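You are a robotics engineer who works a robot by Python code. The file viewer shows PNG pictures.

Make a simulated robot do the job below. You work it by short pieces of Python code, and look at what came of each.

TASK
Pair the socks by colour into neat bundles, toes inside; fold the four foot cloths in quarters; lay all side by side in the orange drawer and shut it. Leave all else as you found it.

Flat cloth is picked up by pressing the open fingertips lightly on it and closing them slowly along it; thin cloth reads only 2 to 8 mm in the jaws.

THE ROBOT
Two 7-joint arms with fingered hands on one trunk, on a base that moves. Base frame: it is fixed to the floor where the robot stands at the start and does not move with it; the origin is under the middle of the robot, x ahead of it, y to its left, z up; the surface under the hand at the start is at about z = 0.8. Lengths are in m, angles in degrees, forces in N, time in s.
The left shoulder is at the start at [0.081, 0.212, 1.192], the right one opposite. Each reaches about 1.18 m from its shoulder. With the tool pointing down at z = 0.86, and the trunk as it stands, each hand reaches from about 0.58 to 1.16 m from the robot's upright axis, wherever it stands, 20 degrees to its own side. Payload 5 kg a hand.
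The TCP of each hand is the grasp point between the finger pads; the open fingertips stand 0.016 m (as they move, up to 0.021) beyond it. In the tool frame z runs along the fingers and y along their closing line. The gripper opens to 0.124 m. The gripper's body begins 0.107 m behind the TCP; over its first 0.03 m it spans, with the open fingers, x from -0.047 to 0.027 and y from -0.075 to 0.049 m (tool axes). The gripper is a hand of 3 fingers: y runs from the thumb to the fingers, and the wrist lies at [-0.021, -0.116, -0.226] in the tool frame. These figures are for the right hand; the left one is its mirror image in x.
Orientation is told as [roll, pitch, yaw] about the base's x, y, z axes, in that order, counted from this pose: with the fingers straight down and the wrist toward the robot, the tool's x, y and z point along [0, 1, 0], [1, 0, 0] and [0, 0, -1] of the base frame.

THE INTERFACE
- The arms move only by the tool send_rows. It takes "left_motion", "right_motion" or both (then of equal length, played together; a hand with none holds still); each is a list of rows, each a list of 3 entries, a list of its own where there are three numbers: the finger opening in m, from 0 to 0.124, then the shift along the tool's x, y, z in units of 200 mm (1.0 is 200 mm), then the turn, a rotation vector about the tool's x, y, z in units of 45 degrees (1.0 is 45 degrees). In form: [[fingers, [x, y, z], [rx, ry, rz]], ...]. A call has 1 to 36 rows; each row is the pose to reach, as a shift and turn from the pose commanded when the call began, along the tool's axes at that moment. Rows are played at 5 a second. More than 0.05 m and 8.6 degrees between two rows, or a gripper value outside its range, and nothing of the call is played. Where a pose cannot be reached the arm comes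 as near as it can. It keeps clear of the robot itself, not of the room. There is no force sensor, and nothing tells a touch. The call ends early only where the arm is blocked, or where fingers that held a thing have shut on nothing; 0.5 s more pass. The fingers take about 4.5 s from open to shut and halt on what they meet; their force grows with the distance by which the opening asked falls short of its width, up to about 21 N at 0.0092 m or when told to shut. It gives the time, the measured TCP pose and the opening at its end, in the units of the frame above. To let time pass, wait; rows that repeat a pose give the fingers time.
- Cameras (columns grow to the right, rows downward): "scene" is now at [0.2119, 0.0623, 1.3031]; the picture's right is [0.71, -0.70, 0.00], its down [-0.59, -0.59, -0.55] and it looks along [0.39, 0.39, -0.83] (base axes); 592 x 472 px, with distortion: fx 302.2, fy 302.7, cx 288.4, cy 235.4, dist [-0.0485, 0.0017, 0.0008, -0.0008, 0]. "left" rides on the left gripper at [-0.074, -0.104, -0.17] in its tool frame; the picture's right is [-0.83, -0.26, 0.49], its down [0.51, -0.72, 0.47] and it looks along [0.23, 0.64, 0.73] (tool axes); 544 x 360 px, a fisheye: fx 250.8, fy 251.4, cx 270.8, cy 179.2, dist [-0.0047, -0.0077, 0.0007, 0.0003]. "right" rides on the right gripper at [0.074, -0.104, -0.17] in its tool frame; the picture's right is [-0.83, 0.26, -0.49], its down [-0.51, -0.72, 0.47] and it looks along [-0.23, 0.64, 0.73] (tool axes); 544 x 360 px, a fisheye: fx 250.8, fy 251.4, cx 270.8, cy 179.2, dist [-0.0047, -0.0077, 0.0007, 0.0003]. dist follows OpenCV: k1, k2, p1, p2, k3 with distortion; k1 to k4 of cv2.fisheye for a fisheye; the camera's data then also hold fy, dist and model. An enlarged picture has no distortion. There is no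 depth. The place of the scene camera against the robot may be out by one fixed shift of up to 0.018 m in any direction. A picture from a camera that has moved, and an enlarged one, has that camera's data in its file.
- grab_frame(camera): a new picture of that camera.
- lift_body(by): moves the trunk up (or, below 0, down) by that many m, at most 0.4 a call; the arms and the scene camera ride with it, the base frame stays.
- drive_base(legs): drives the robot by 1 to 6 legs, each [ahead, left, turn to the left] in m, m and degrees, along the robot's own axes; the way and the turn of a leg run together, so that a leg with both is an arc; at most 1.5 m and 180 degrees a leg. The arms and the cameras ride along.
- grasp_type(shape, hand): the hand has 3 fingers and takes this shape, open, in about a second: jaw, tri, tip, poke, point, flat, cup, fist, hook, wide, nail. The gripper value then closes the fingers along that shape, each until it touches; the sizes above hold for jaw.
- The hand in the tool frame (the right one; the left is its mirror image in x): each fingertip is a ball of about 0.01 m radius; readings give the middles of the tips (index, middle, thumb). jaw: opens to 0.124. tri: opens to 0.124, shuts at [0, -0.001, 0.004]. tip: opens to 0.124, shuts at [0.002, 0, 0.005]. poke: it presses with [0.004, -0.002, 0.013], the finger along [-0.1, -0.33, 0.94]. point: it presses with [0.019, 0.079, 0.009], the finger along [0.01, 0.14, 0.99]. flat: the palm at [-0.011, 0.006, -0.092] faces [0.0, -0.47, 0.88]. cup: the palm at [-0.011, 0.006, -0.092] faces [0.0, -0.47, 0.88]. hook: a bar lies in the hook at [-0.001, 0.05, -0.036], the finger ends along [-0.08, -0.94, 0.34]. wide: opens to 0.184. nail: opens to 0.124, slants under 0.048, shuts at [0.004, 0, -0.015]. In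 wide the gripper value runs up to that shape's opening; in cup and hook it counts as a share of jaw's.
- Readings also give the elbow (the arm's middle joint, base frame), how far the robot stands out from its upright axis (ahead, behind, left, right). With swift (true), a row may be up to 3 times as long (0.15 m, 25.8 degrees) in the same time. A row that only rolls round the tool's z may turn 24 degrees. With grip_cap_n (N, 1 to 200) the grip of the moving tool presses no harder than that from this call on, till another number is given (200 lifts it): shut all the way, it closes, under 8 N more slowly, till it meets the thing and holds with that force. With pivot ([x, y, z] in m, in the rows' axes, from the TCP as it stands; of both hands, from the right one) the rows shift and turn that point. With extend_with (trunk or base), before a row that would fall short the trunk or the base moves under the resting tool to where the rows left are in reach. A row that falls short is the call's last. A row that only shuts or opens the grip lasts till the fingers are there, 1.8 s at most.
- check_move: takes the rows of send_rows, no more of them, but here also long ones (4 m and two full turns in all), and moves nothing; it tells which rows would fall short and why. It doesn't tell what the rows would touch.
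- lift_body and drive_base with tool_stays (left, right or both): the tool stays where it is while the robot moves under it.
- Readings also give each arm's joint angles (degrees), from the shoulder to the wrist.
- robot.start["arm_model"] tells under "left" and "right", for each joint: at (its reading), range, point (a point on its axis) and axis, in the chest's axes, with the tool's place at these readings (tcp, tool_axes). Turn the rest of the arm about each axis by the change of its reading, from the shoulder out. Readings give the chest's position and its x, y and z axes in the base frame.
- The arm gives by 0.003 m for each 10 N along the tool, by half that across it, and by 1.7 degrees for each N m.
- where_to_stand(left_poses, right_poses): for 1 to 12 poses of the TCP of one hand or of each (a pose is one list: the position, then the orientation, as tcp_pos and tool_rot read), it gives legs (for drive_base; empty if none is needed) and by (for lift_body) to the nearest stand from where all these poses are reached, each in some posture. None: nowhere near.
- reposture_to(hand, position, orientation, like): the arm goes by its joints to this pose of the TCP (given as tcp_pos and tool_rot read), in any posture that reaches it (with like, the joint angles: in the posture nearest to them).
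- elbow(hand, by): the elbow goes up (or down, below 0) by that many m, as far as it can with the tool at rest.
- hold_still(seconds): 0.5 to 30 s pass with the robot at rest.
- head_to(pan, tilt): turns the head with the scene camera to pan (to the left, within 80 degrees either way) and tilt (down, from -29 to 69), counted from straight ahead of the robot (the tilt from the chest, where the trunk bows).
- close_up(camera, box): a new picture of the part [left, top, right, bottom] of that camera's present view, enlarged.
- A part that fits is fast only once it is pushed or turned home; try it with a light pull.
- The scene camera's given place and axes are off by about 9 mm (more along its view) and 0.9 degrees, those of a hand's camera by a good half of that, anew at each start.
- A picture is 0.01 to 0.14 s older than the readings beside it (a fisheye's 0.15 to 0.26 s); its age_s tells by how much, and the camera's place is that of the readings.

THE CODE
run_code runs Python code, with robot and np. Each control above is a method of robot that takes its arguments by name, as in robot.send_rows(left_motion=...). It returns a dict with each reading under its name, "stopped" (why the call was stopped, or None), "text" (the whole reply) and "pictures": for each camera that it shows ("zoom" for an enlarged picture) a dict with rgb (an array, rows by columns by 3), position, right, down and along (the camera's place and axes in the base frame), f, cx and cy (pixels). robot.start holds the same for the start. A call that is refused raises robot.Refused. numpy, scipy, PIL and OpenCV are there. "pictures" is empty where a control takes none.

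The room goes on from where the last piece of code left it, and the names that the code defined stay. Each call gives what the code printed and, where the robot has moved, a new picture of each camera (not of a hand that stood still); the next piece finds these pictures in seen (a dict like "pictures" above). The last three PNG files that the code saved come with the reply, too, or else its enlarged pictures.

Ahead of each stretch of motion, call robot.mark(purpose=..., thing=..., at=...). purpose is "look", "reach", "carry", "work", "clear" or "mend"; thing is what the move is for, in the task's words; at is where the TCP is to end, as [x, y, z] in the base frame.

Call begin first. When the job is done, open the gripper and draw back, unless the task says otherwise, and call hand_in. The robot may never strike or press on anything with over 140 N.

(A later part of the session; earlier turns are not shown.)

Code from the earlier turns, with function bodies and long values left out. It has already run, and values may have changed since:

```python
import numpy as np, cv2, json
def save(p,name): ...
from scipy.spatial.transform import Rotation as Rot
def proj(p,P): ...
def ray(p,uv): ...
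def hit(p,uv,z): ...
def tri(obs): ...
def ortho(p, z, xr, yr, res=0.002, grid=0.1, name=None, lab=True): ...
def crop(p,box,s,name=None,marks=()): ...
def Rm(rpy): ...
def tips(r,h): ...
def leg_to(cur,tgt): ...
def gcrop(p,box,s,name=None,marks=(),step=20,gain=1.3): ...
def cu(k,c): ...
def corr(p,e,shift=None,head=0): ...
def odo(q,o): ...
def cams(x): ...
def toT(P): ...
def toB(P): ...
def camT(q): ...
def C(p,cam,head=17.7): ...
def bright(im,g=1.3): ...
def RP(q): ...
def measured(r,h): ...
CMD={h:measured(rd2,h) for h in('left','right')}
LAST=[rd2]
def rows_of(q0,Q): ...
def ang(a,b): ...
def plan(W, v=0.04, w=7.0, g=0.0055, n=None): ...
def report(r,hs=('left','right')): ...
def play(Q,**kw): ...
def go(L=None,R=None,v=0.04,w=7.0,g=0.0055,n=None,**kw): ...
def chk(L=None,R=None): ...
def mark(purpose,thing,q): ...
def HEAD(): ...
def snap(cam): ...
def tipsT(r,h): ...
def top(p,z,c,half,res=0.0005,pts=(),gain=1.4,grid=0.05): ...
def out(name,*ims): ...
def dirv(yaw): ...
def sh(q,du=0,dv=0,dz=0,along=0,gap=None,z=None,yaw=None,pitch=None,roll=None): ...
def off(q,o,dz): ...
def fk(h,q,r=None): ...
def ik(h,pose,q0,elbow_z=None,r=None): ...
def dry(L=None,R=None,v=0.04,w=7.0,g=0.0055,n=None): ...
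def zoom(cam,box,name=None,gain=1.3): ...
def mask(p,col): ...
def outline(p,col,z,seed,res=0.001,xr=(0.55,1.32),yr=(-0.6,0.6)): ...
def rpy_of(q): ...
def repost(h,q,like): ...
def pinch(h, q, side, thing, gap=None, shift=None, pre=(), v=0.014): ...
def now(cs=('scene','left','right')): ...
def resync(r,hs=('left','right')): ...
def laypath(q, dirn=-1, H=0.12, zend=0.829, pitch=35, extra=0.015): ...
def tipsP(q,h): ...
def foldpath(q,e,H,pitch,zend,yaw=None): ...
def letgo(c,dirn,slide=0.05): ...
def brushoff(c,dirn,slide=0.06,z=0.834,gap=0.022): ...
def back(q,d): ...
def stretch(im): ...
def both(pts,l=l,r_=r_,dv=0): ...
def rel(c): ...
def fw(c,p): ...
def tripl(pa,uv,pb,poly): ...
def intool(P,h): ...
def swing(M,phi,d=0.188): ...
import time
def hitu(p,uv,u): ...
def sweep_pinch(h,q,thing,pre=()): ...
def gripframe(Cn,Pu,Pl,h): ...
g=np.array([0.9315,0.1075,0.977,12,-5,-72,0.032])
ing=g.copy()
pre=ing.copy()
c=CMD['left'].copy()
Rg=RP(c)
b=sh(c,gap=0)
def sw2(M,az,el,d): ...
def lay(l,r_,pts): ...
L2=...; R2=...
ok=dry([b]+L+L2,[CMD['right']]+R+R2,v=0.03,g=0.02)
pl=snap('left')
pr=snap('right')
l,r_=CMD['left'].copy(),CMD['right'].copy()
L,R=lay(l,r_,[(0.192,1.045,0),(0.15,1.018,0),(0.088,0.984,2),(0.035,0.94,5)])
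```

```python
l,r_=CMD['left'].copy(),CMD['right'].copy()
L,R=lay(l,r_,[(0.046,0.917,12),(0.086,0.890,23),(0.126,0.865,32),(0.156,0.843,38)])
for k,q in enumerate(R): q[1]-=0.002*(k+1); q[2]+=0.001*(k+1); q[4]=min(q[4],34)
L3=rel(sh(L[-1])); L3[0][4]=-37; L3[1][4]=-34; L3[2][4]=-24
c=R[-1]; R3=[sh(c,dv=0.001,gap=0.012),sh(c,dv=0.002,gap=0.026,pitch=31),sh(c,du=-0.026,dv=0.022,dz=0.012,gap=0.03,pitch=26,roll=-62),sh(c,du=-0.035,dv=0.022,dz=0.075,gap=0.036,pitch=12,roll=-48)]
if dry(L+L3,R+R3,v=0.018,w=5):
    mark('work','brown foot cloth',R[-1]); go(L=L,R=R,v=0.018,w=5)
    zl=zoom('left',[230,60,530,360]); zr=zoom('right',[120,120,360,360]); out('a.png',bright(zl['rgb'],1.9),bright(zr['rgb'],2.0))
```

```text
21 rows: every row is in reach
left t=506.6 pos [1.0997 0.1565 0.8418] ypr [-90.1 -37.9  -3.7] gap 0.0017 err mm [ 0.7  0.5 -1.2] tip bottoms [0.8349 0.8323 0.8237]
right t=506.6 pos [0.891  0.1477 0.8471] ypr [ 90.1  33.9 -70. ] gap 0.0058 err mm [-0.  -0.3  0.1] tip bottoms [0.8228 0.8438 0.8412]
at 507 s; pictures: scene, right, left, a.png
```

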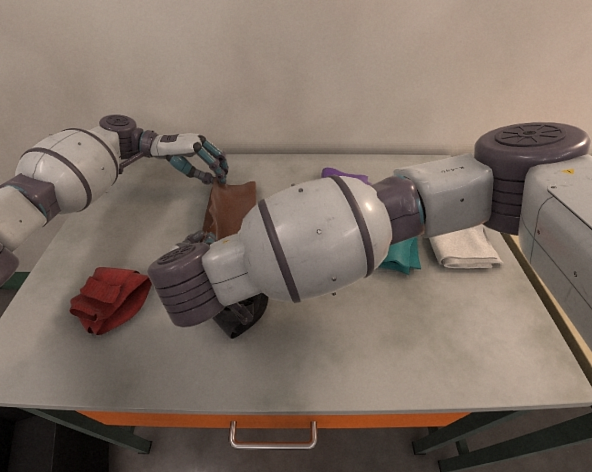

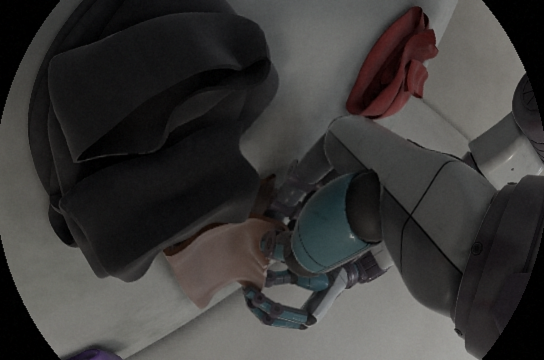

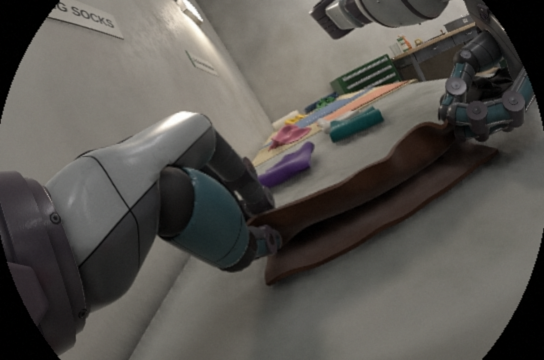

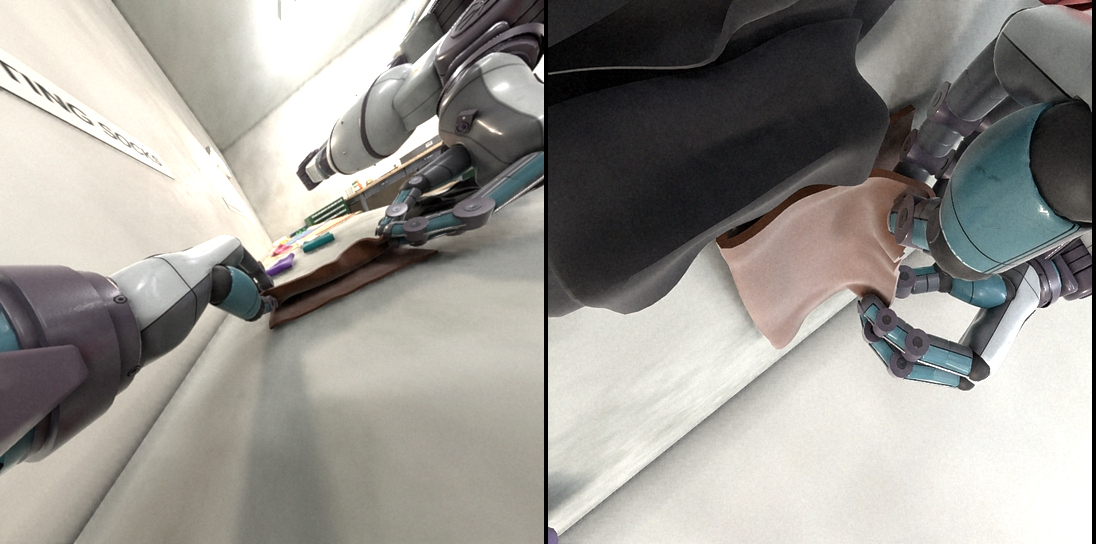

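```python
L4=L3+[np.array([1.10,0.17,0.93,-45,0,0,0.06]),np.array([1.085,0.125,0.905,-3,2,0,0.072])]
R4=R3+[np.array([0.86,0.06,0.98,65,5,-20,0.04]),np.array([0.88,-0.14,0.99,25,0,10,0.04])]
vv=[0.01,0.01,0.014,0.03,0.04,0.04]
if dry(L4,R4,v=vv,g=0.006):
    mark('clear','brown foot cloth',L4[-1]); go(L=L4,R=R4,v=vv,g=0.006); time.sleep(1)
    zs=zoom('scene',[160,150,320,290]); zl=zoom('left',[170,130,420,360])
    out('a.png',bright(zs['rgb'],1.6),bright(zl['rgb'],1.9)); out('b.png',top(zs,0.81,(0.99,0.11),(0.16,0.12),0.0006,gain=1.6),top(zl,0.81,(0.99,0.11),(0.16,0.12),0.0006,gain=1.9))
```

```text
28 rows: every row is in reach
left t=513.3 pos [1.0851 0.1231 0.9046] ypr [-3.   1.9 -0.2] gap 0.0715 err mm [ 0.1 -1.9 -0.4] tip bottoms [0.8884 0.8879 0.8919]
right t=513.3 pos [ 0.8797 -0.1401  0.9894] ypr [25.   0.2  9.9] gap 0.0396 err mm [-0.3 -0.1 -0.6] tip bottoms [0.9756 0.9719 0.9754]
at 513 s; pictures: scene, right, left, a.png, b.png
```

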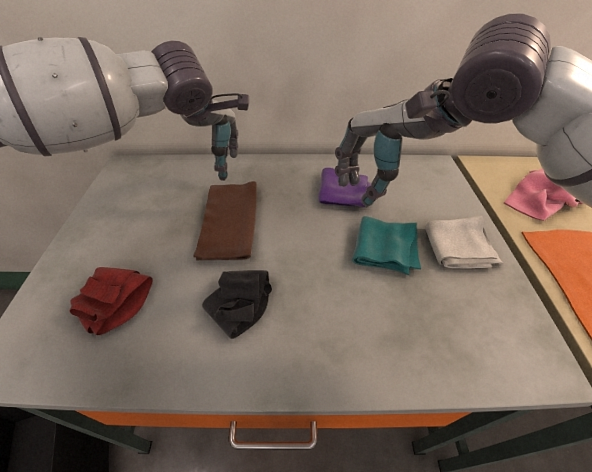

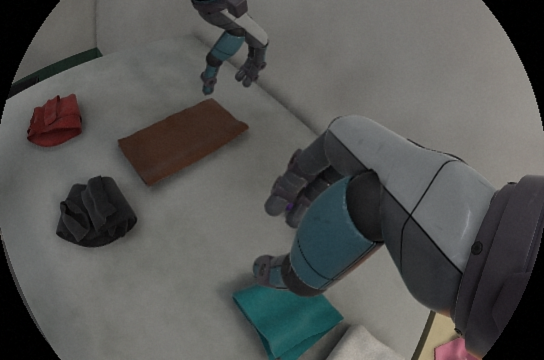

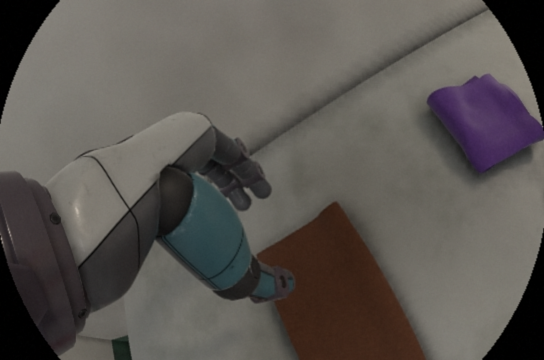

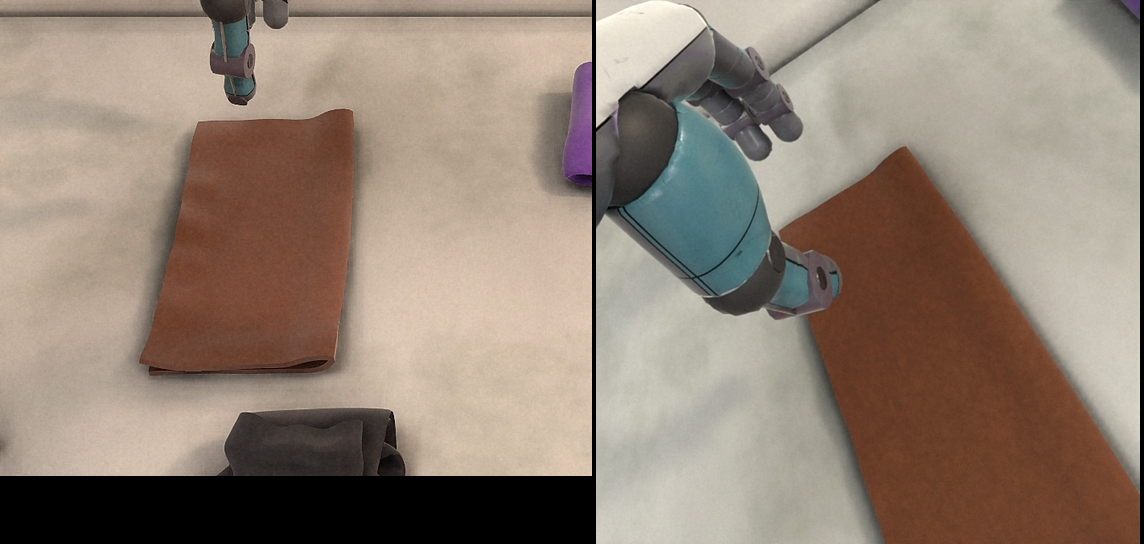

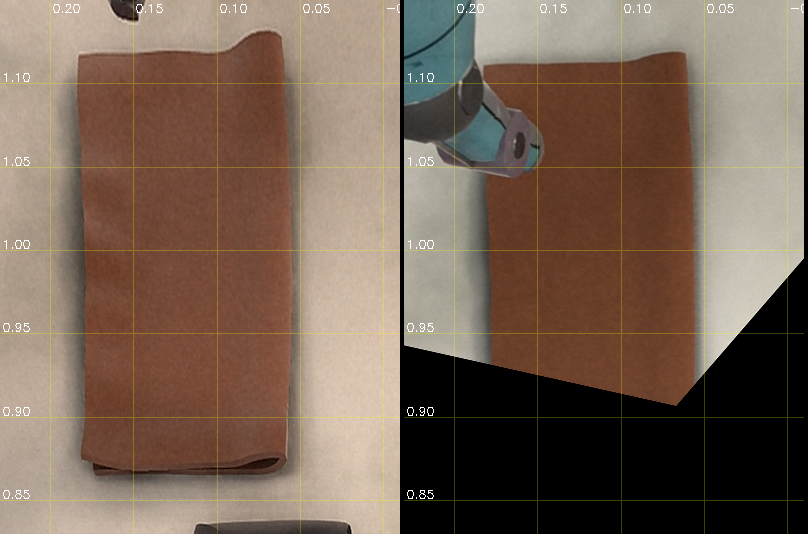

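```python
q=np.array([1.0825,0.121,0.8205,0,3.0,0,0.072])
r=sweep_pinch('left',q,'brown foot cloth',pre=[sh(q,z=0.85)])
if r['left_finger_gap']>0.010:
    c=CMD['left'].copy(); W=[sh(c,du=0.018,z=0.84,pitch=0),sh(c,du=0.034,z=0.872,pitch=-5)]
    mark('work','brown foot cloth',sh(c,du=-0.05,z=0.85)); go(L=W,v=0.014)
zl=zoom('left',[170,150,380,360]); zs=zoom('scene',[160,140,320,280]); zr=zoom('right',[100,60,270,210])
out('a.png',bright(zs['rgb'],1.6),bright(zr['rgb'],1.9)); out('b.png',top(zs,0.81,(1.02,0.11),(0.14,0.12),0.0006,gain=1.6))
```

```text
left t=518.5 pos [1.0537 0.1191 0.8197] ypr [-0.2  2.9 -0. ] gap 0.0156 err mm [-0.3 -1.9  1.2] tip bottoms [0.8046 0.806  0.8092]
left t=520.4 pos [1.088  0.1198 0.8717] ypr [-0.3 -4.7  0. ] gap 0.0079 err mm [ 0.  -1.2 -0.3] tip bottoms [0.8577 0.8591 0.8591]
at 520 s; pictures: scene, left, a.png, b.png
```

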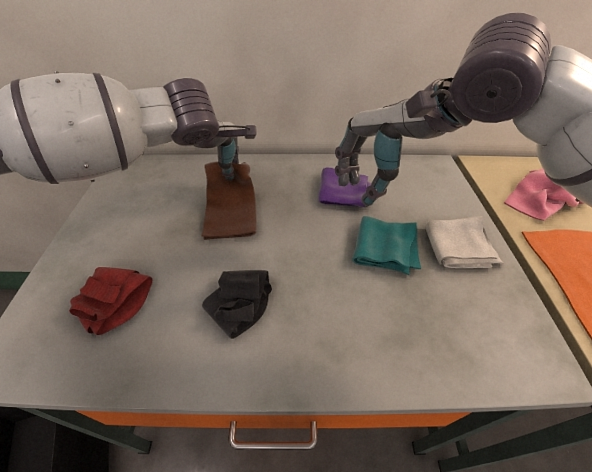

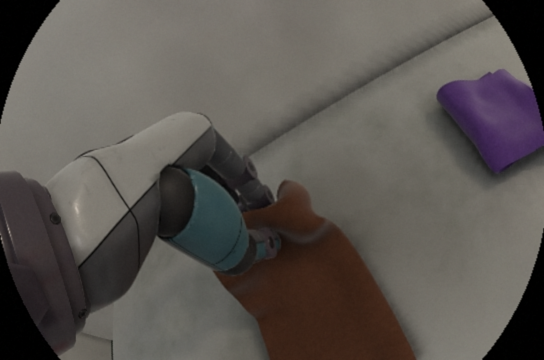

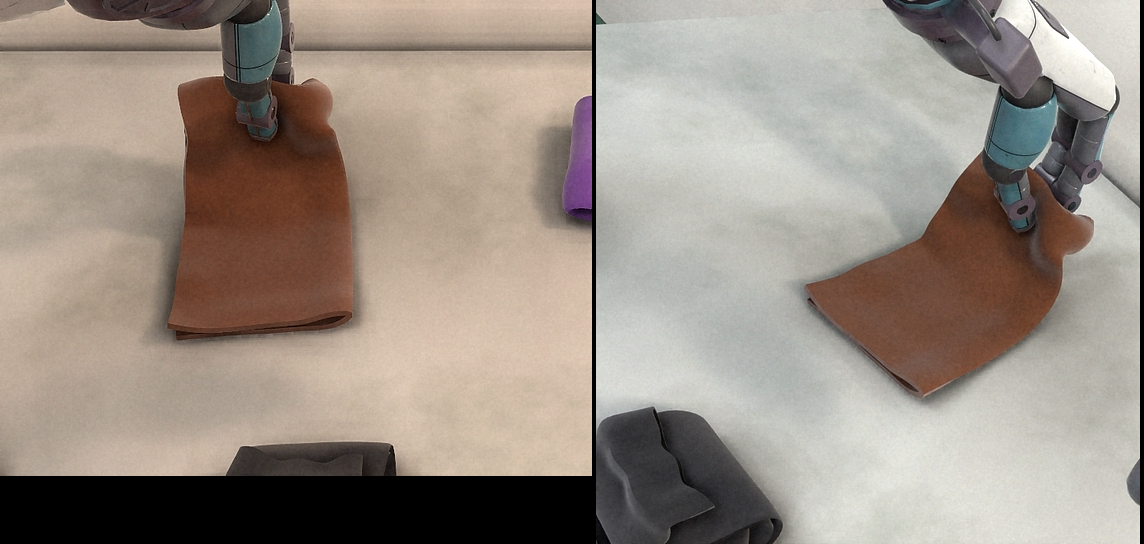

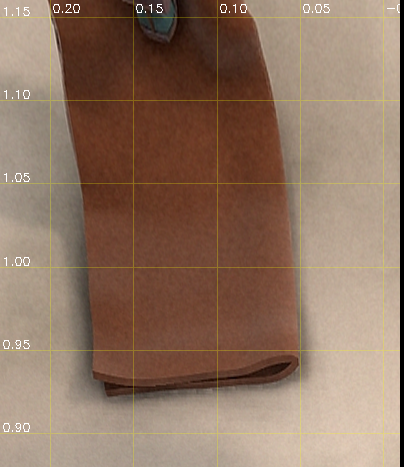

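```python
c=CMD['left'].copy(); e=np.array([1.008,0.119,0.850,3.5,-36,0,0])
W=[sh(c,du=-0.028,z=0.884,pitch=-18,yaw=2),sh(e,du=0.023,z=0.872,pitch=-31),e]
go(L=W,v=0.015,w=5)
zl=zoom('left',[130,110,400,360]); zs=zoom('scene',[170,150,300,260]); zr=zoom('right',[120,60,270,190])
out('a.png',bright(zs['rgb'],1.6),bright(zl['rgb'],1.9),bright(zr['rgb'],1.9))
```

```text
left t=522.4 pos [1.0083 0.1187 0.85  ] ypr [  3.8 -35.7  -0.2] gap 0.0079 err mm [ 0.3 -0.3 -0. ] tip bottoms [0.8436 0.8449 0.8328]
at 523 s; pictures: scene, left, a.png
```

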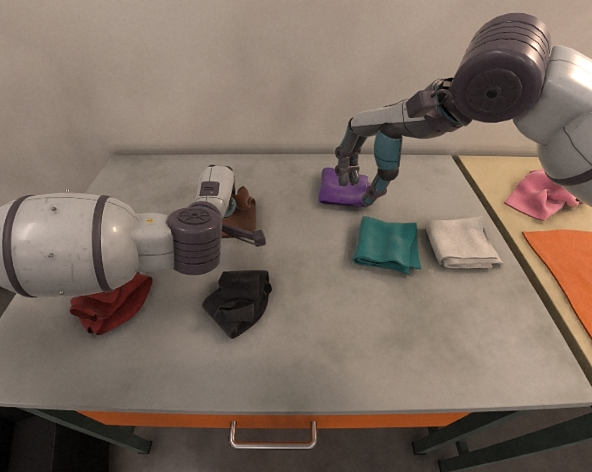

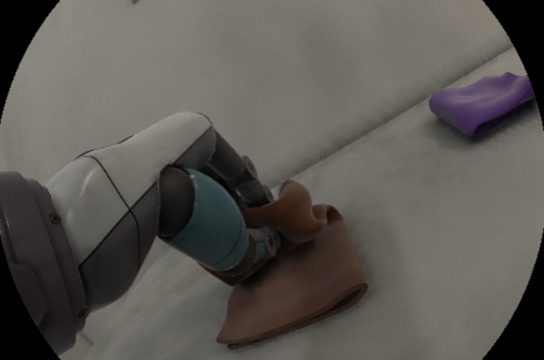

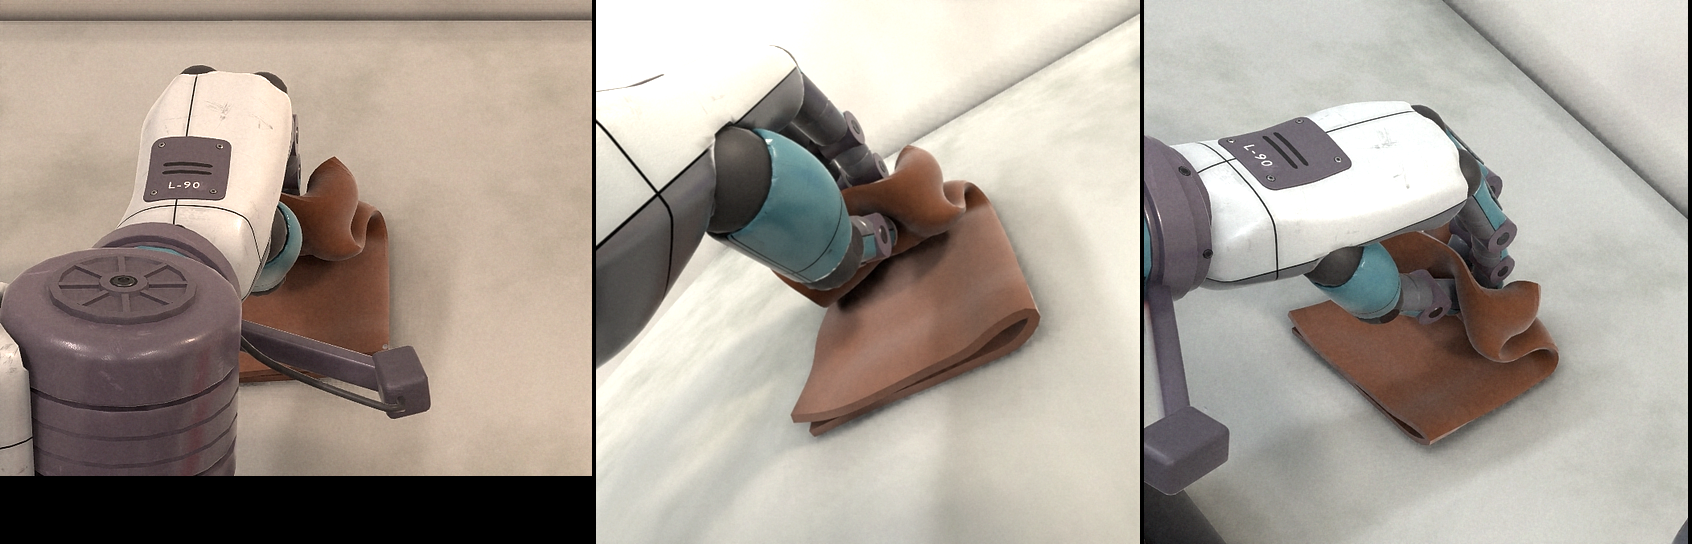

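```python
c=CMD['left'].copy()
a=sh(c,along=-0.003,gap=0.018,z=0.848,pitch=-32); b=sh(c,along=-0.018,gap=0.034,z=0.846,pitch=-21); d=sh(b,along=-0.072,z=0.843,pitch=-10); e=sh(d,along=-0.003,dz=0.08,pitch=-4,dv=0.02); f=sh(e,dz=0.05,dv=0.12,pitch=0)
if dry(L=[a,b,d,e,f],v=[0.01,0.01,0.012,0.03,0.04],g=0.007):
    mark('clear','brown foot cloth',f); go(L=[a,b,d,e,f],v=[0.01,0.01,0.012,0.03,0.04],g=0.007)
    time.sleep(1.0)
    zs=zoom('scene',[170,160,290,260]); zr=zoom('right',[120,70,260,200]); pl=snap('left')
    out('a.png',bright(zs['rgb'],1.6),bright(zr['rgb'],1.9)); out('b.png',top(zs,0.818,(0.99,0.11),0.11,0.0005,gain=1.6))
```

```text
18 rows: every row is in reach
left t=527.3 pos [0.916  0.2531 0.9725] ypr [3.4 0.  0. ] gap 0.0334 err mm [ 0.8 -0.2 -0.5] tip bottoms [0.9581 0.9578 0.9593]
at 527 s; pictures: scene, left, a.png, b.png
```

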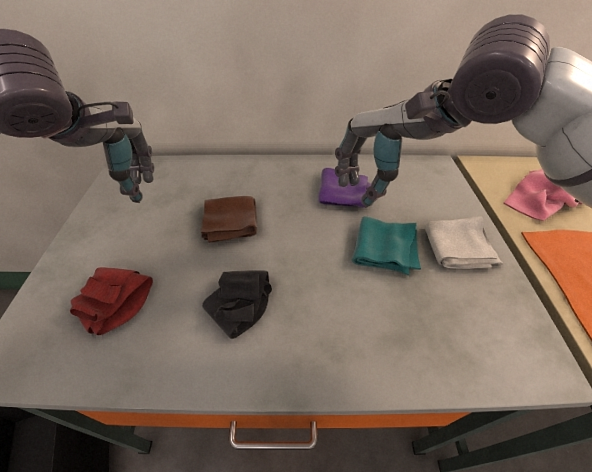

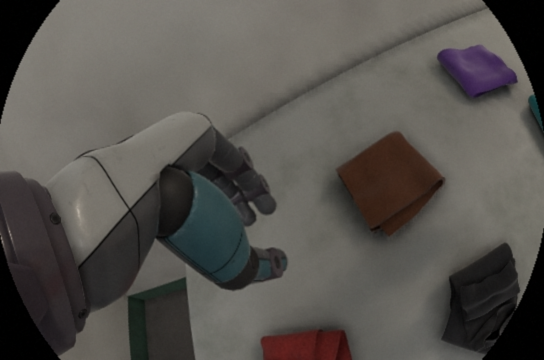

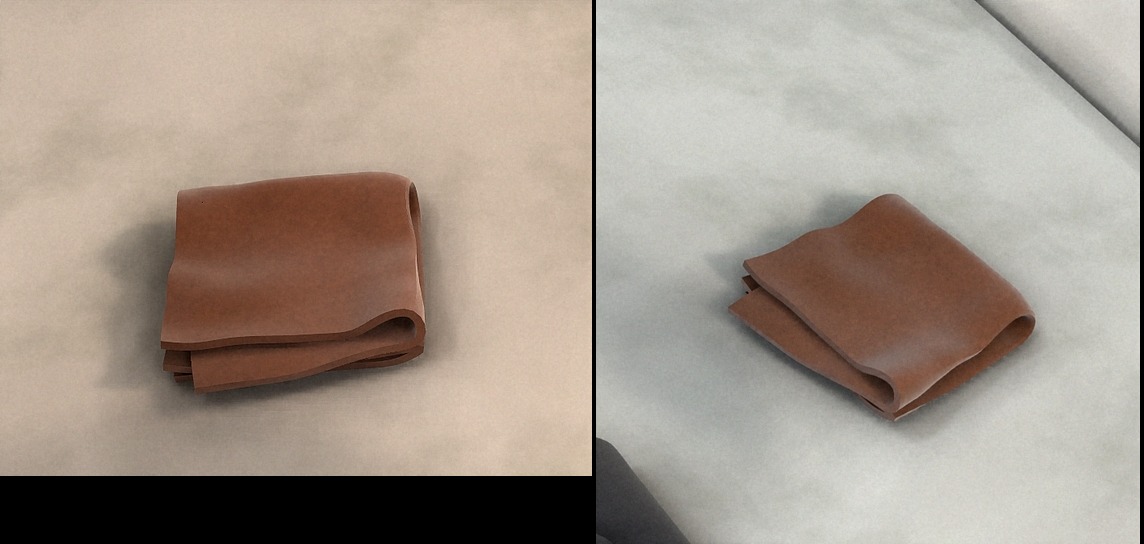

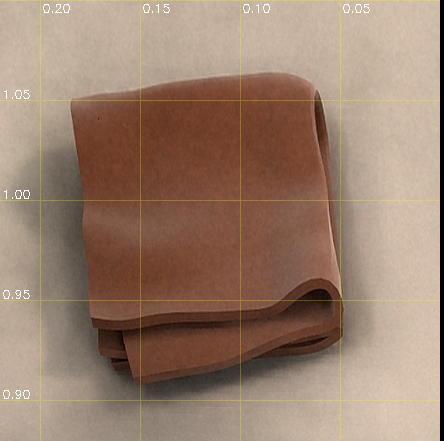

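```python
zp=zoom('scene',[305,155,395,220]); zl=zoom('left',[425,25,525,115]); pr=snap('right')
out('a.png',stretch(zp['rgb']),bright(zl['rgb'],2.0))
zb=zoom('scene',[185,255,290,345]); zrd=zoom('scene',[58,252,168,345]); out('b.png',stretch(zrd['rgb']),bright(zb['rgb'],2.2))
ps=snap('scene'); out('c.png',top(ps,0.815,(0.92,0.0),(0.36,0.55),0.001,gain=1.5))
```

```text
at 527 s; pictures: a.png, b.png, c.png
```

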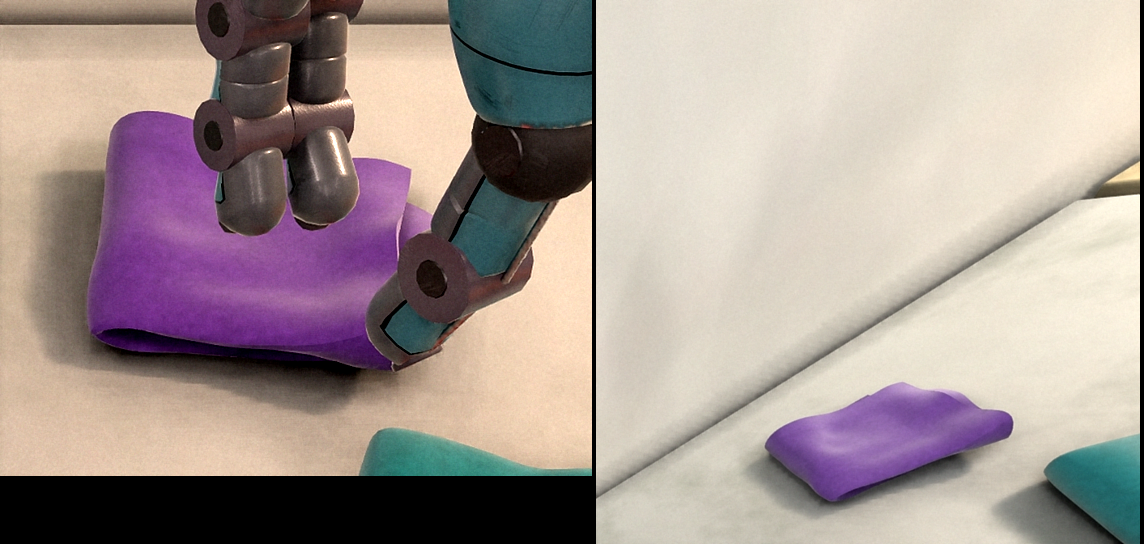

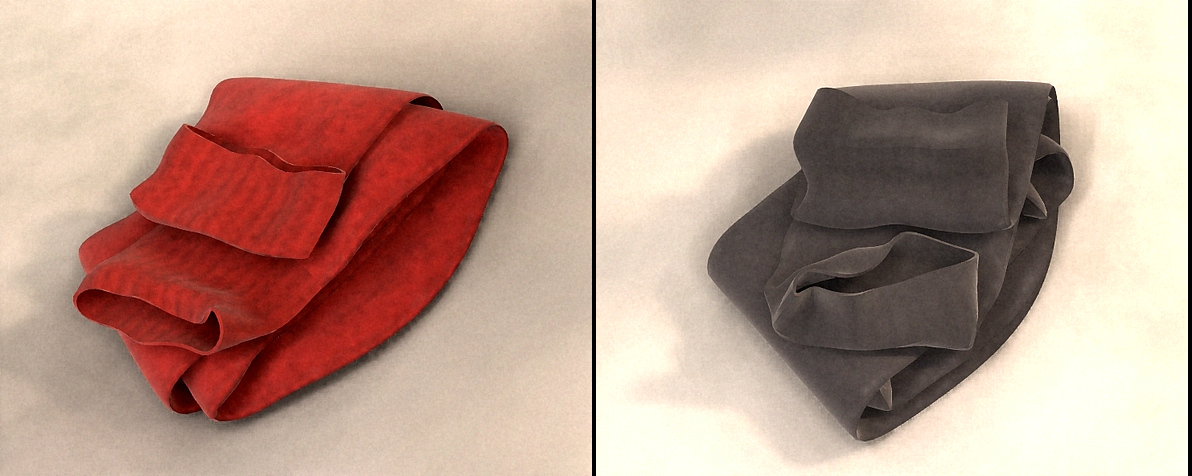

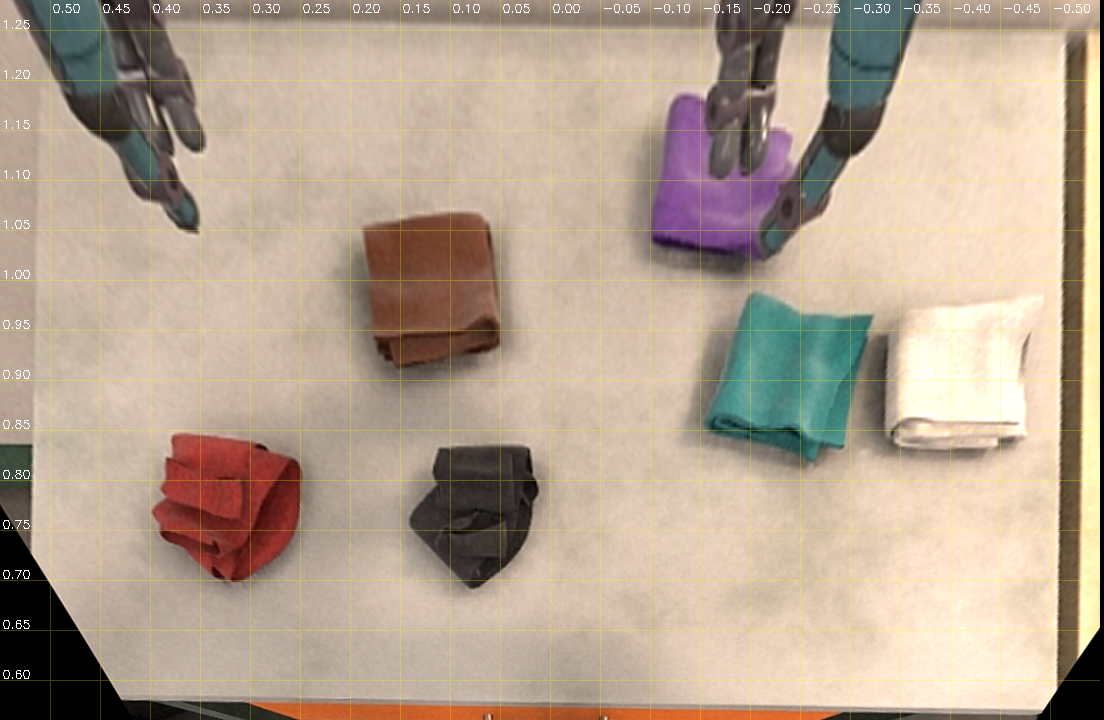

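```python
robot.mark(purpose='look',thing='orange drawer',at=[float(a) for a in toB(CMD['right'][:3])])
r=robot.head_to(pan=0,tilt=66); LAST[0]=r; print(r['stands out'] if 'stands out' in r else r['text'][-400:])
ps=snap('scene'); out('a.png',bright(ps['rgb'],1.8))
```

```text
[0.76, 0.27, 0.71, 0.69]
at 528 s; pictures: scene, a.png
```

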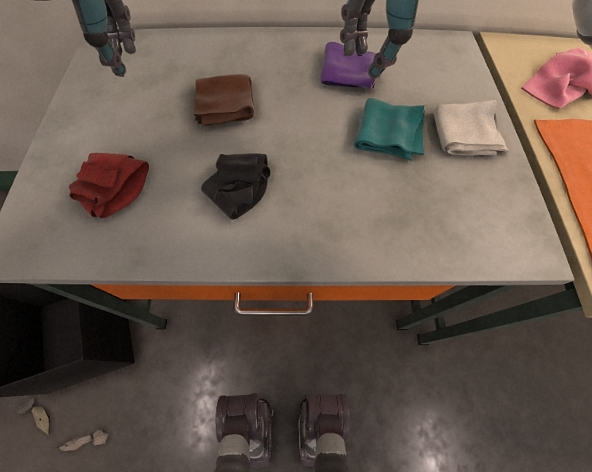

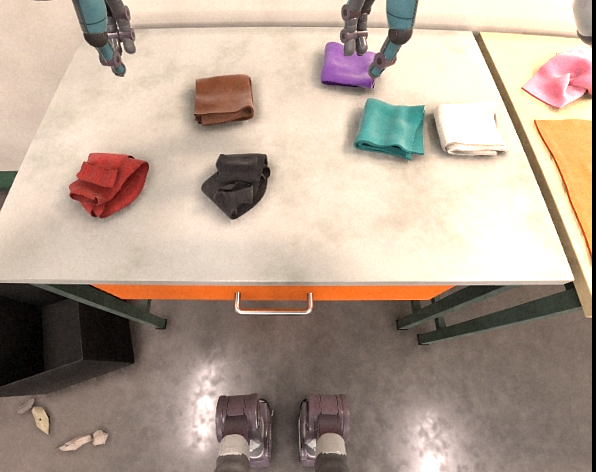

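```python
print(ps['position'],ps['along'])
for z in (0.8,0.7,0.6,0.4,0.2): print(z,hit(ps,(240,471),z))
print('toe',hit(ps,(238,396),0.06))
zh=zoom('scene',[215,265,335,335],'a.png',1.6)
print('edge',hit(ps,(280,279),0.803),hit(ps,(60,279),0.803),hit(ps,(500,281),0.803))
s=robot.start; print({k:s[k] for k in s if k in('stands out','chest position','trunk travel left (down, up)','robot x, y, heading')})
pr=snap('right'); pl=snap('left'); out('b.png',bright(pl['rgb'],1.8),bright(pr['rgb'],1.8))
```

```text
[ 0.4461 -0.0174  1.2904] [ 0.4112 -0.0071 -0.9115]
0.8 [0.3207 0.0486 0.8   ]
0.7 [0.2951 0.0621 0.7   ]
0.6 [0.2695 0.0755 0.6   ]
0.4 [0.2184 0.1024 0.4   ]
0.2 [0.1673 0.1294 0.2   ]
toe [0.3628 0.1653 0.06  ]
edge [ 0.5868 -0.0062  0.803 ] [0.59  0.369 0.803] [ 0.5765 -0.3803  0.803 ]
{'trunk travel left (down, up)': [-0.386, 0.177], 'robot x, y, heading': [0.0009, 0.0006, -0.0], 'stands out': [0.79, 0.28, 0.64, 0.5], 'chest position': [0.0636, -0.0, 1.2019]}
at 528 s; pictures: a.png, b.png
```

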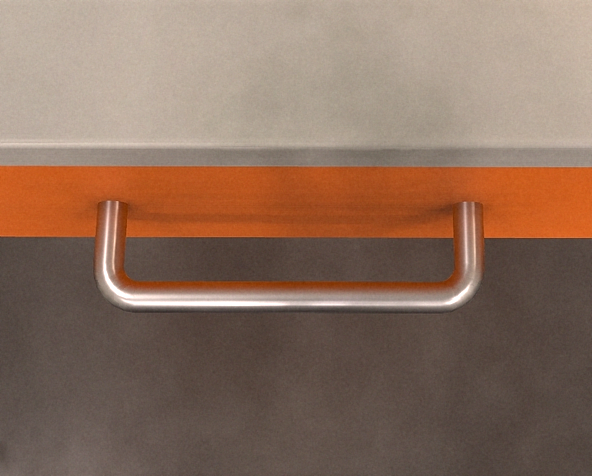

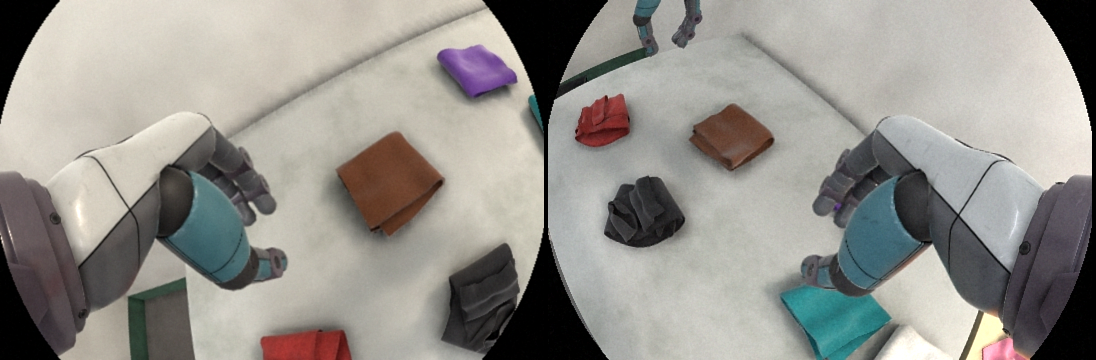

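```python
for z in (0.70,0.706,0.712): print(z,'bar',hit(zh,(290,297),z),'roots',hit(zh,(113,207),z),hit(zh,(468,207),z),'bar edges',hit(zh,(290,282),z)[0],hit(zh,(290,312),z)[0])
print('panel bottom',hitu(zh,(290,238),0.59),'top',hitu(zh,(290,167),0.585))
def hookpose(bar,pitch,yaw=0,h='right',gap=0.124):
    q=np.array([*bar,yaw,pitch,0,gap]); q[:3]-=RP(q)@np.array([-0.001 if h=='right' else 0.001,0.05,-0.036]); return q
for base in (-0.2,-0.26,-0.32):
    off=0.233-base; W=[hookpose((0.545+off,0.0,0.78),-55),hookpose((0.545+off,0.0,0.706),-55),hookpose((0.145+off,0.0,0.706),-55),hookpose((0.155+off,0.0,0.80),-55)]
    print(base); dry(R=W,g=0.1)
```

```text
0.7 bar [0.5507 0.0084 0.7   ] roots [0.5873 0.0798 0.7   ] [ 0.5854 -0.063   0.7   ] bar edges 0.556525226076567 0.5449367637769829
0.706 bar [0.5496 0.0082 0.706 ] roots [0.5859 0.0788 0.706 ] [ 0.584  -0.0625  0.706 ] bar edges 0.555403008886221 0.5439323055528547
0.712 bar [0.5486 0.0079 0.712 ] roots [0.5844 0.0779 0.712 ] [ 0.5825 -0.062   0.712 ] bar edges 0.554280791695875 0.5429278473287265
panel bottom [0.59   0.0119 0.6255] top [0.585  0.0058 0.767 ]
-0.2
34 rows: every row is in reach
-0.26
34 rows: every row is in reach
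-0.32
33 rows: every row is in reach
at 528 s; pictures: scene
```

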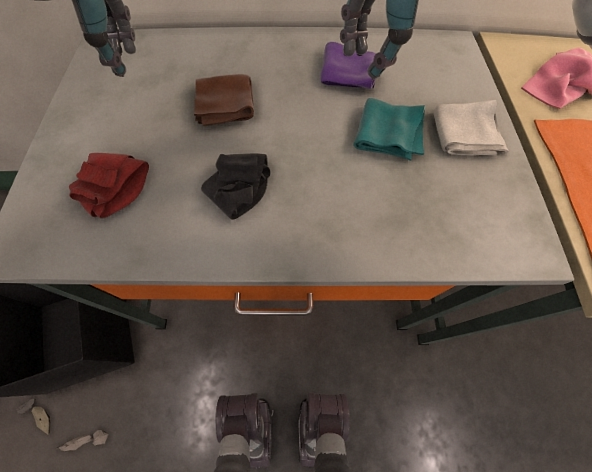

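```python
for base in (-0.06,-0.10,-0.14):
    off=0.233-base
    for D in (0.34,0.40):
        W=[hookpose((0.545+off,-0.02,0.78),-55),hookpose((0.545+off,-0.02,0.706),-55),hookpose((0.55-D+off,-0.02,0.706),-55),hookpose((0.56-D+off,-0.02,0.80),-55)]
        print(base,D,end=' '); dry(R=W,g=0.1)
    print('purple',end=' '); dry(R=[np.array([1.07-0.04+off,-0.17,0.86,0,-11,0,0.05]),np.array([1.07-0.04+off,-0.17,0.826,0,-11,0,0.05])],g=0.1)
```

```text
-0.06 0.34 32 rows: right hand would fall short: row 27, 28, 29, 30 (row 27: the arm would meet the robot's body; short by 0.022 m and 0.0 degrees; another posture of the arm reaches the last pose; with extend_with the robot looks for a place from which the rows are in reach)
-0.06 0.4 34 rows: right hand would fall short: row 26, 27, 28, 29, 30, 31, 32, 33 (row 26: the arm would meet the robot's body; short by 0.005 m and 0.0 degrees; the last pose is in reach with the trunk moved by -0.05 m; with extend_with the robot looks for a place from which the rows are in reach)
purple 19 rows: every row is in reach
-0.1 0.34 32 rows: every row is in reach
-0.1 0.4 34 rows: right hand would fall short: row 28, 29, 30, 31, 32 (row 28: the arm would meet the robot's body; short by 0.024 m and 0.0 degrees; another posture of the arm reaches the last pose; with extend_with the robot looks for a place from which the rows are in reach)
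purple 20 rows: every row is in reach
-0.14 0.34 32 rows: every row is in reach
-0.14 0.4 34 rows: right hand would fall short: row 29, 30, 31 (row 29: the arm would meet the robot's body; short by 0.004 m and 0.0 degrees; another posture of the arm reaches the last pose; with extend_with the robot looks for a place from which the rows are in reach)
purple 22 rows: right hand would fall short: row 18, 19, 20, 21, 22 (row 18: the arm is stretched; short by 0.013 m and 0.0 degrees; the last pose is in reach with the trunk moved by -0.1 m; with extend_with the robot looks for a place from which the rows are in reach)
at 528 s; pictures: scene
```

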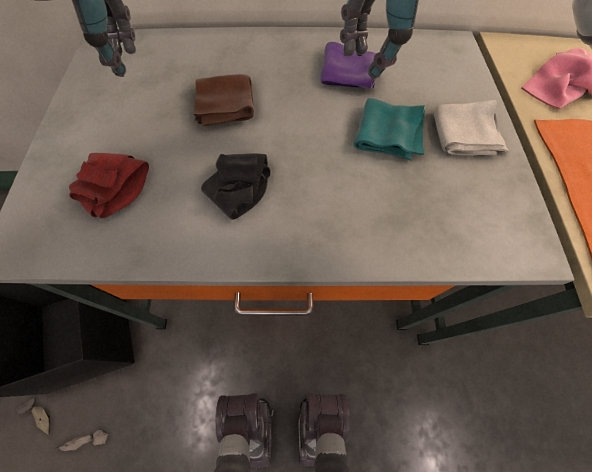

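```python
robot.mark(purpose='reach',thing='orange drawer',at=[float(a) for a in toB(np.array([0.55,0.0,0.71]))])
r=robot.drive_base(legs=[[-0.333,0.003,0]]); print(r['stopped'],r['robot x, y, heading']); resync(r); print(CMD)
x,y,hd=r['robot x, y, heading']; print(toT(np.array([x,y,0])))
ps=snap('scene'); pl=snap('left'); pr=snap('right')
```

```text
None [-0.1881, 0.2006, 18.0]
{'left': array([ 0.5653,  0.2622,  0.9731,  4.    , -0.1   ,  0.    ,  0.034 ]), 'right': array([ 0.5333, -0.1317,  0.9904, 25.6   ,  0.1   ,  9.9   ,  0.04  ])}
[-0.1116 -0.0023  0.    ]
at 531 s; pictures: scene, right, left
```

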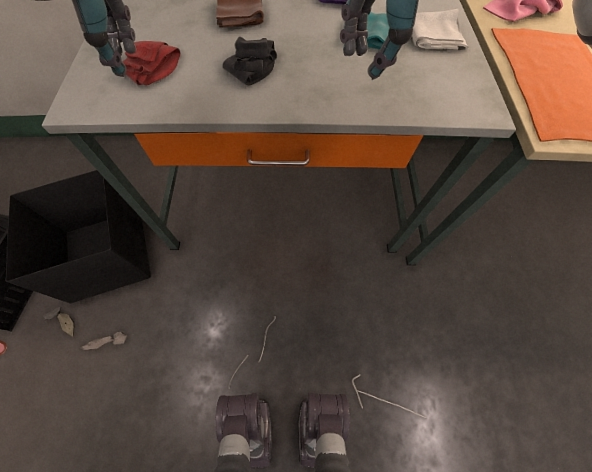

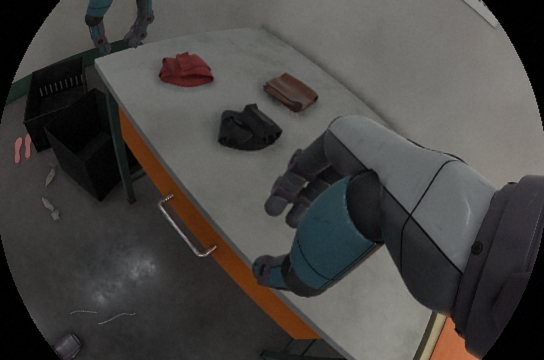

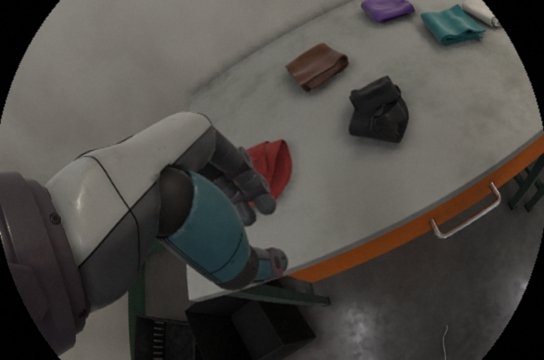

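```python
r=robot.head_to(pan=0,tilt=52); LAST[0]=r
ps=snap('scene'); c=proj(ps,np.array([0.56,0.008,0.706])); print(c)
zs=zoom('scene',[int(c[0]-50),int(c[1]-45),int(c[0]+50),int(c[1]+35)]); zl=zoom('left',[415,160,515,260]); zr=zoom('right',[140,180,235,275])
out('a.png',bright(zs['rgb'],1.7),bright(zl['rgb'],1.9),bright(zr['rgb'],1.9))
```

```text
[279.48   247.0903]
at 532 s; pictures: scene, a.png
```

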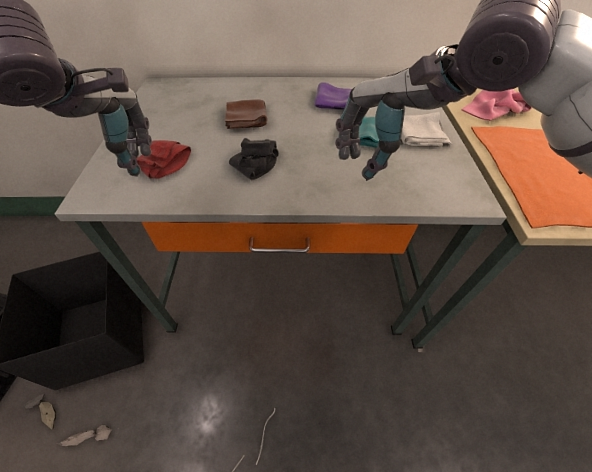

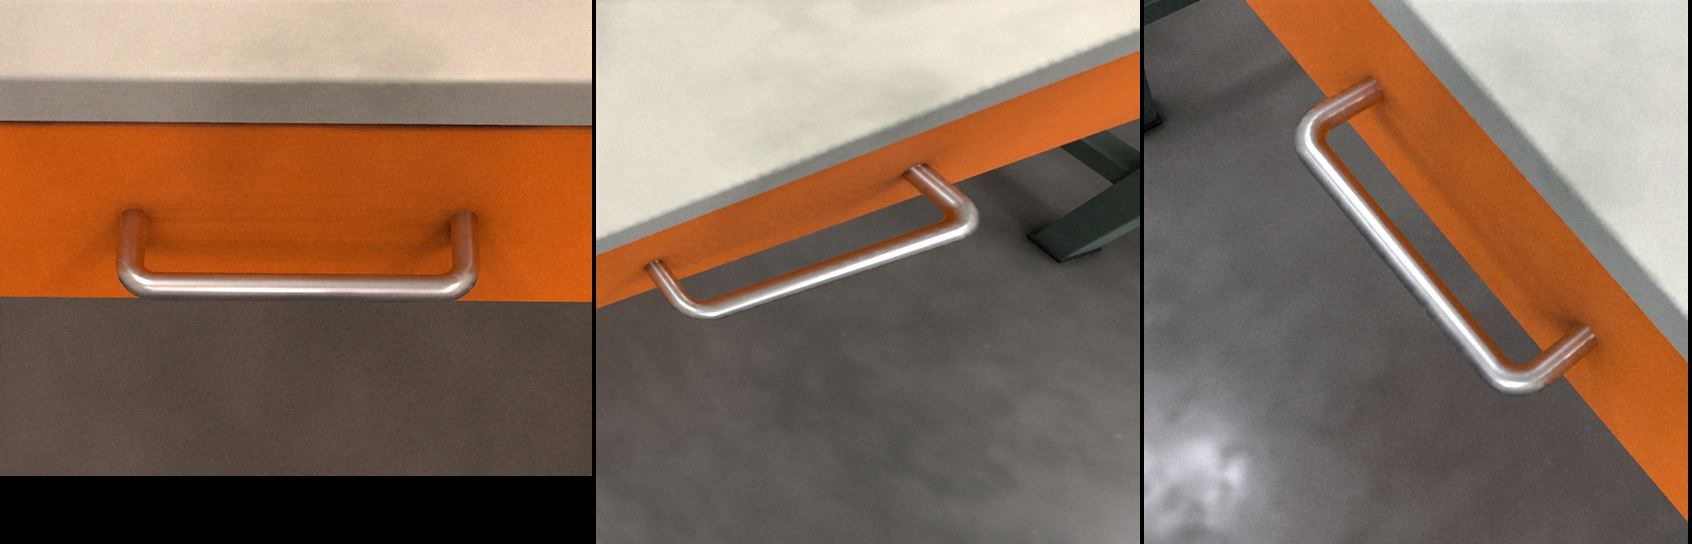

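```python
print('rootL',tri([(zs,(134,221)),(zl,(57,264)),(zr,(232,87))]))
print('rootR',tri([(zs,(463,224)),(zl,(320,170)),(zr,(444,334))]))
print('bendL',tri([(zs,(134,281)),(zl,(100,310)),(zr,(164,130))]))
print('bendR',tri([(zs,(461,284)),(zl,(370,220)),(zr,(377,381))]))
print('bar',tripl(zl,(240,270),zr,[(172,150),(360,374)]),tripl(zs,(300,286),zr,[(172,150),(360,374)]),tripl(zs,(300,286),zl,[(115,310),(360,230)]))
print('edge top',tripl(zs,(300,79),zr,[(243,0),(544,318)]),tripl(zs,(300,79),zl,[(0,232),(544,30)]))
print('edge bottom',tripl(zs,(300,122),zr,[(224,0),(544,365)]))
```

```text
rootL (array([0.5836, 0.0791, 0.7084]), [array([-2. , -0.7]), array([-1.4, -3.9]), array([-4.9,  4.6])])
rootR (array([ 0.5809, -0.0608,  0.7096]), [array([-1.3, -1.6]), array([-2.7, -3.2]), array([-4.5,  5.7])])
bendL (array([0.5499, 0.0763, 0.712 ]), [array([-1.8, -1.1]), array([-2.1, -4.7]), array([-6.3,  5.4])])
bendR (array([ 0.5492, -0.0581,  0.7096]), [array([-2.6, -0.7]), array([-3.2, -5.4]), array([-6. ,  7.1])])
bar (array([0.5306, 0.0359, 0.7852]), 0.3) (array([0.5517, 0.0073, 0.7046]), 0.6) (array([0.5432, 0.0073, 0.7162]), 1.8)
edge top (array([0.5783, 0.0053, 0.8031]), 0.6) (array([0.5793, 0.0054, 0.8024]), 0.7)
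edge bottom (array([0.581 , 0.0068, 0.776 ]), 4.8)
at 532 s; pictures: none, as the robot has not moved
```

```python
BAR=np.array([0.547,0.0,0.709])
pre=hookpose(BAR+[-0.035,0,0.07],-58,gap=0.09)
W=[sh(CMD['right'],du=-0.03,dv=0.06,dz=-0.13,yaw=12,pitch=-32,roll=3,gap=0.07),pre]
if dry(R=W):
    mark('reach','orange drawer',hookpose(BAR,-58)); go(R=W,v=0.04,w=7.5)
    r=robot.grasp_type(shape='hook',hand='right'); LAST[0]=r; print(r['right_finger_gap'],r['right_fingertips'],r['right_shape'])
    CMD['right'][6]=0.124
    zl=zoom('left',[380,150,540,310]); pr=snap('right'); ps=snap('scene')
    out('a.png',bright(zl['rgb'],1.9),bright(pr['rgb'],1.8))
```

```text
10 rows: every row is in reach
right t=534.9 pos [0.5163 0.0003 0.7165] ypr [  0.1 -58.2  -0.2] gap 0.0881 err mm [ 0.3 -0.7 -1. ] tip bottoms [0.7501 0.7494 0.6568]
0.0401 [[0.0117, 0.0436, -0.0188], [-0.0154, 0.0498, -0.0102], [0.0618, 0.0593, -0.0508]] hook
at 537 s; pictures: scene, right, a.png
```

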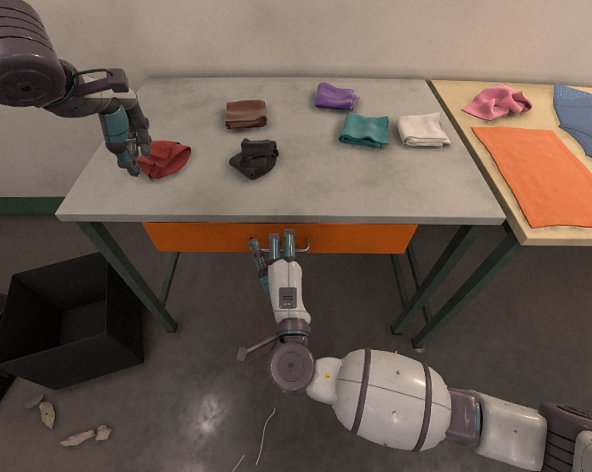

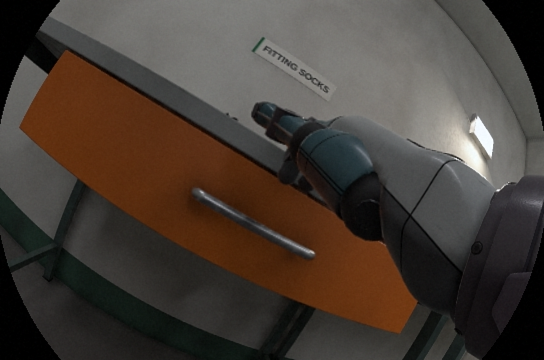

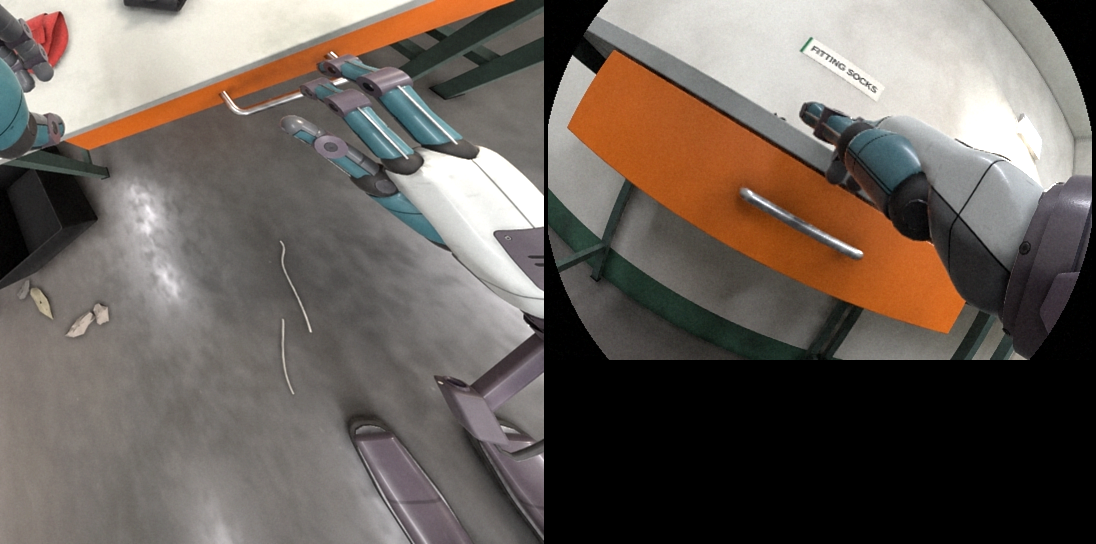

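```python
tipsH=np.array(LAST[0]['right_fingertips'])
def hk(u,v,z,yaw=-15,pitch=-65,rx=10):
    M=Rot.from_euler('x',rx,degrees=True)*Rot.from_euler('ZY',[yaw,pitch],degrees=True); e=M.as_euler('ZYX',degrees=True)
    q=np.array([0,0,0,*e,0.124]); T=(RP(q)@tipsH.T).T; q[:3]=np.array([u,v,z])-T[:2].mean(0); return q
g=hk(0.5665,-0.012,0.694); print(g,(RP(g)@tipsH.T).T+g[:3])
a=hk(0.560,-0.012,0.745); b=hk(0.5665,-0.012,0.728)
pull=[hk(0.56,-0.012,0.694),hk(0.40,-0.012,0.694,yaw=-2,pitch=-60),hk(0.205,-0.012,0.694,yaw=8,pitch=-56)]
if dry(R=[a,b,g]+pull,v=0.03):
    go(R=[a,b],v=0.012)
    zl=zoom('left',[410,160,520,270]); zr=zoom('right',[190,80,370,260]); out('a.png',bright(zl['rgb'],1.9),bright(zr['rgb'],2.0))
```

```text
[  0.5606  -0.0001   0.6469 -32.9999 -60.8732  20.1573   0.124 ] [[ 0.565   0.0024  0.6955]
 [ 0.568  -0.0264  0.6925]
 [ 0.5563  0.0509  0.7323]]
24 rows: right hand would fall short: row 24 (row 24: the arm would meet the robot's body; short by 0.012 m and 0.0 degrees; the last pose is in reach with the trunk moved by -0.1 m; with extend_with the robot looks for a place from which the rows are in reach)
at 537 s; pictures: scene
```

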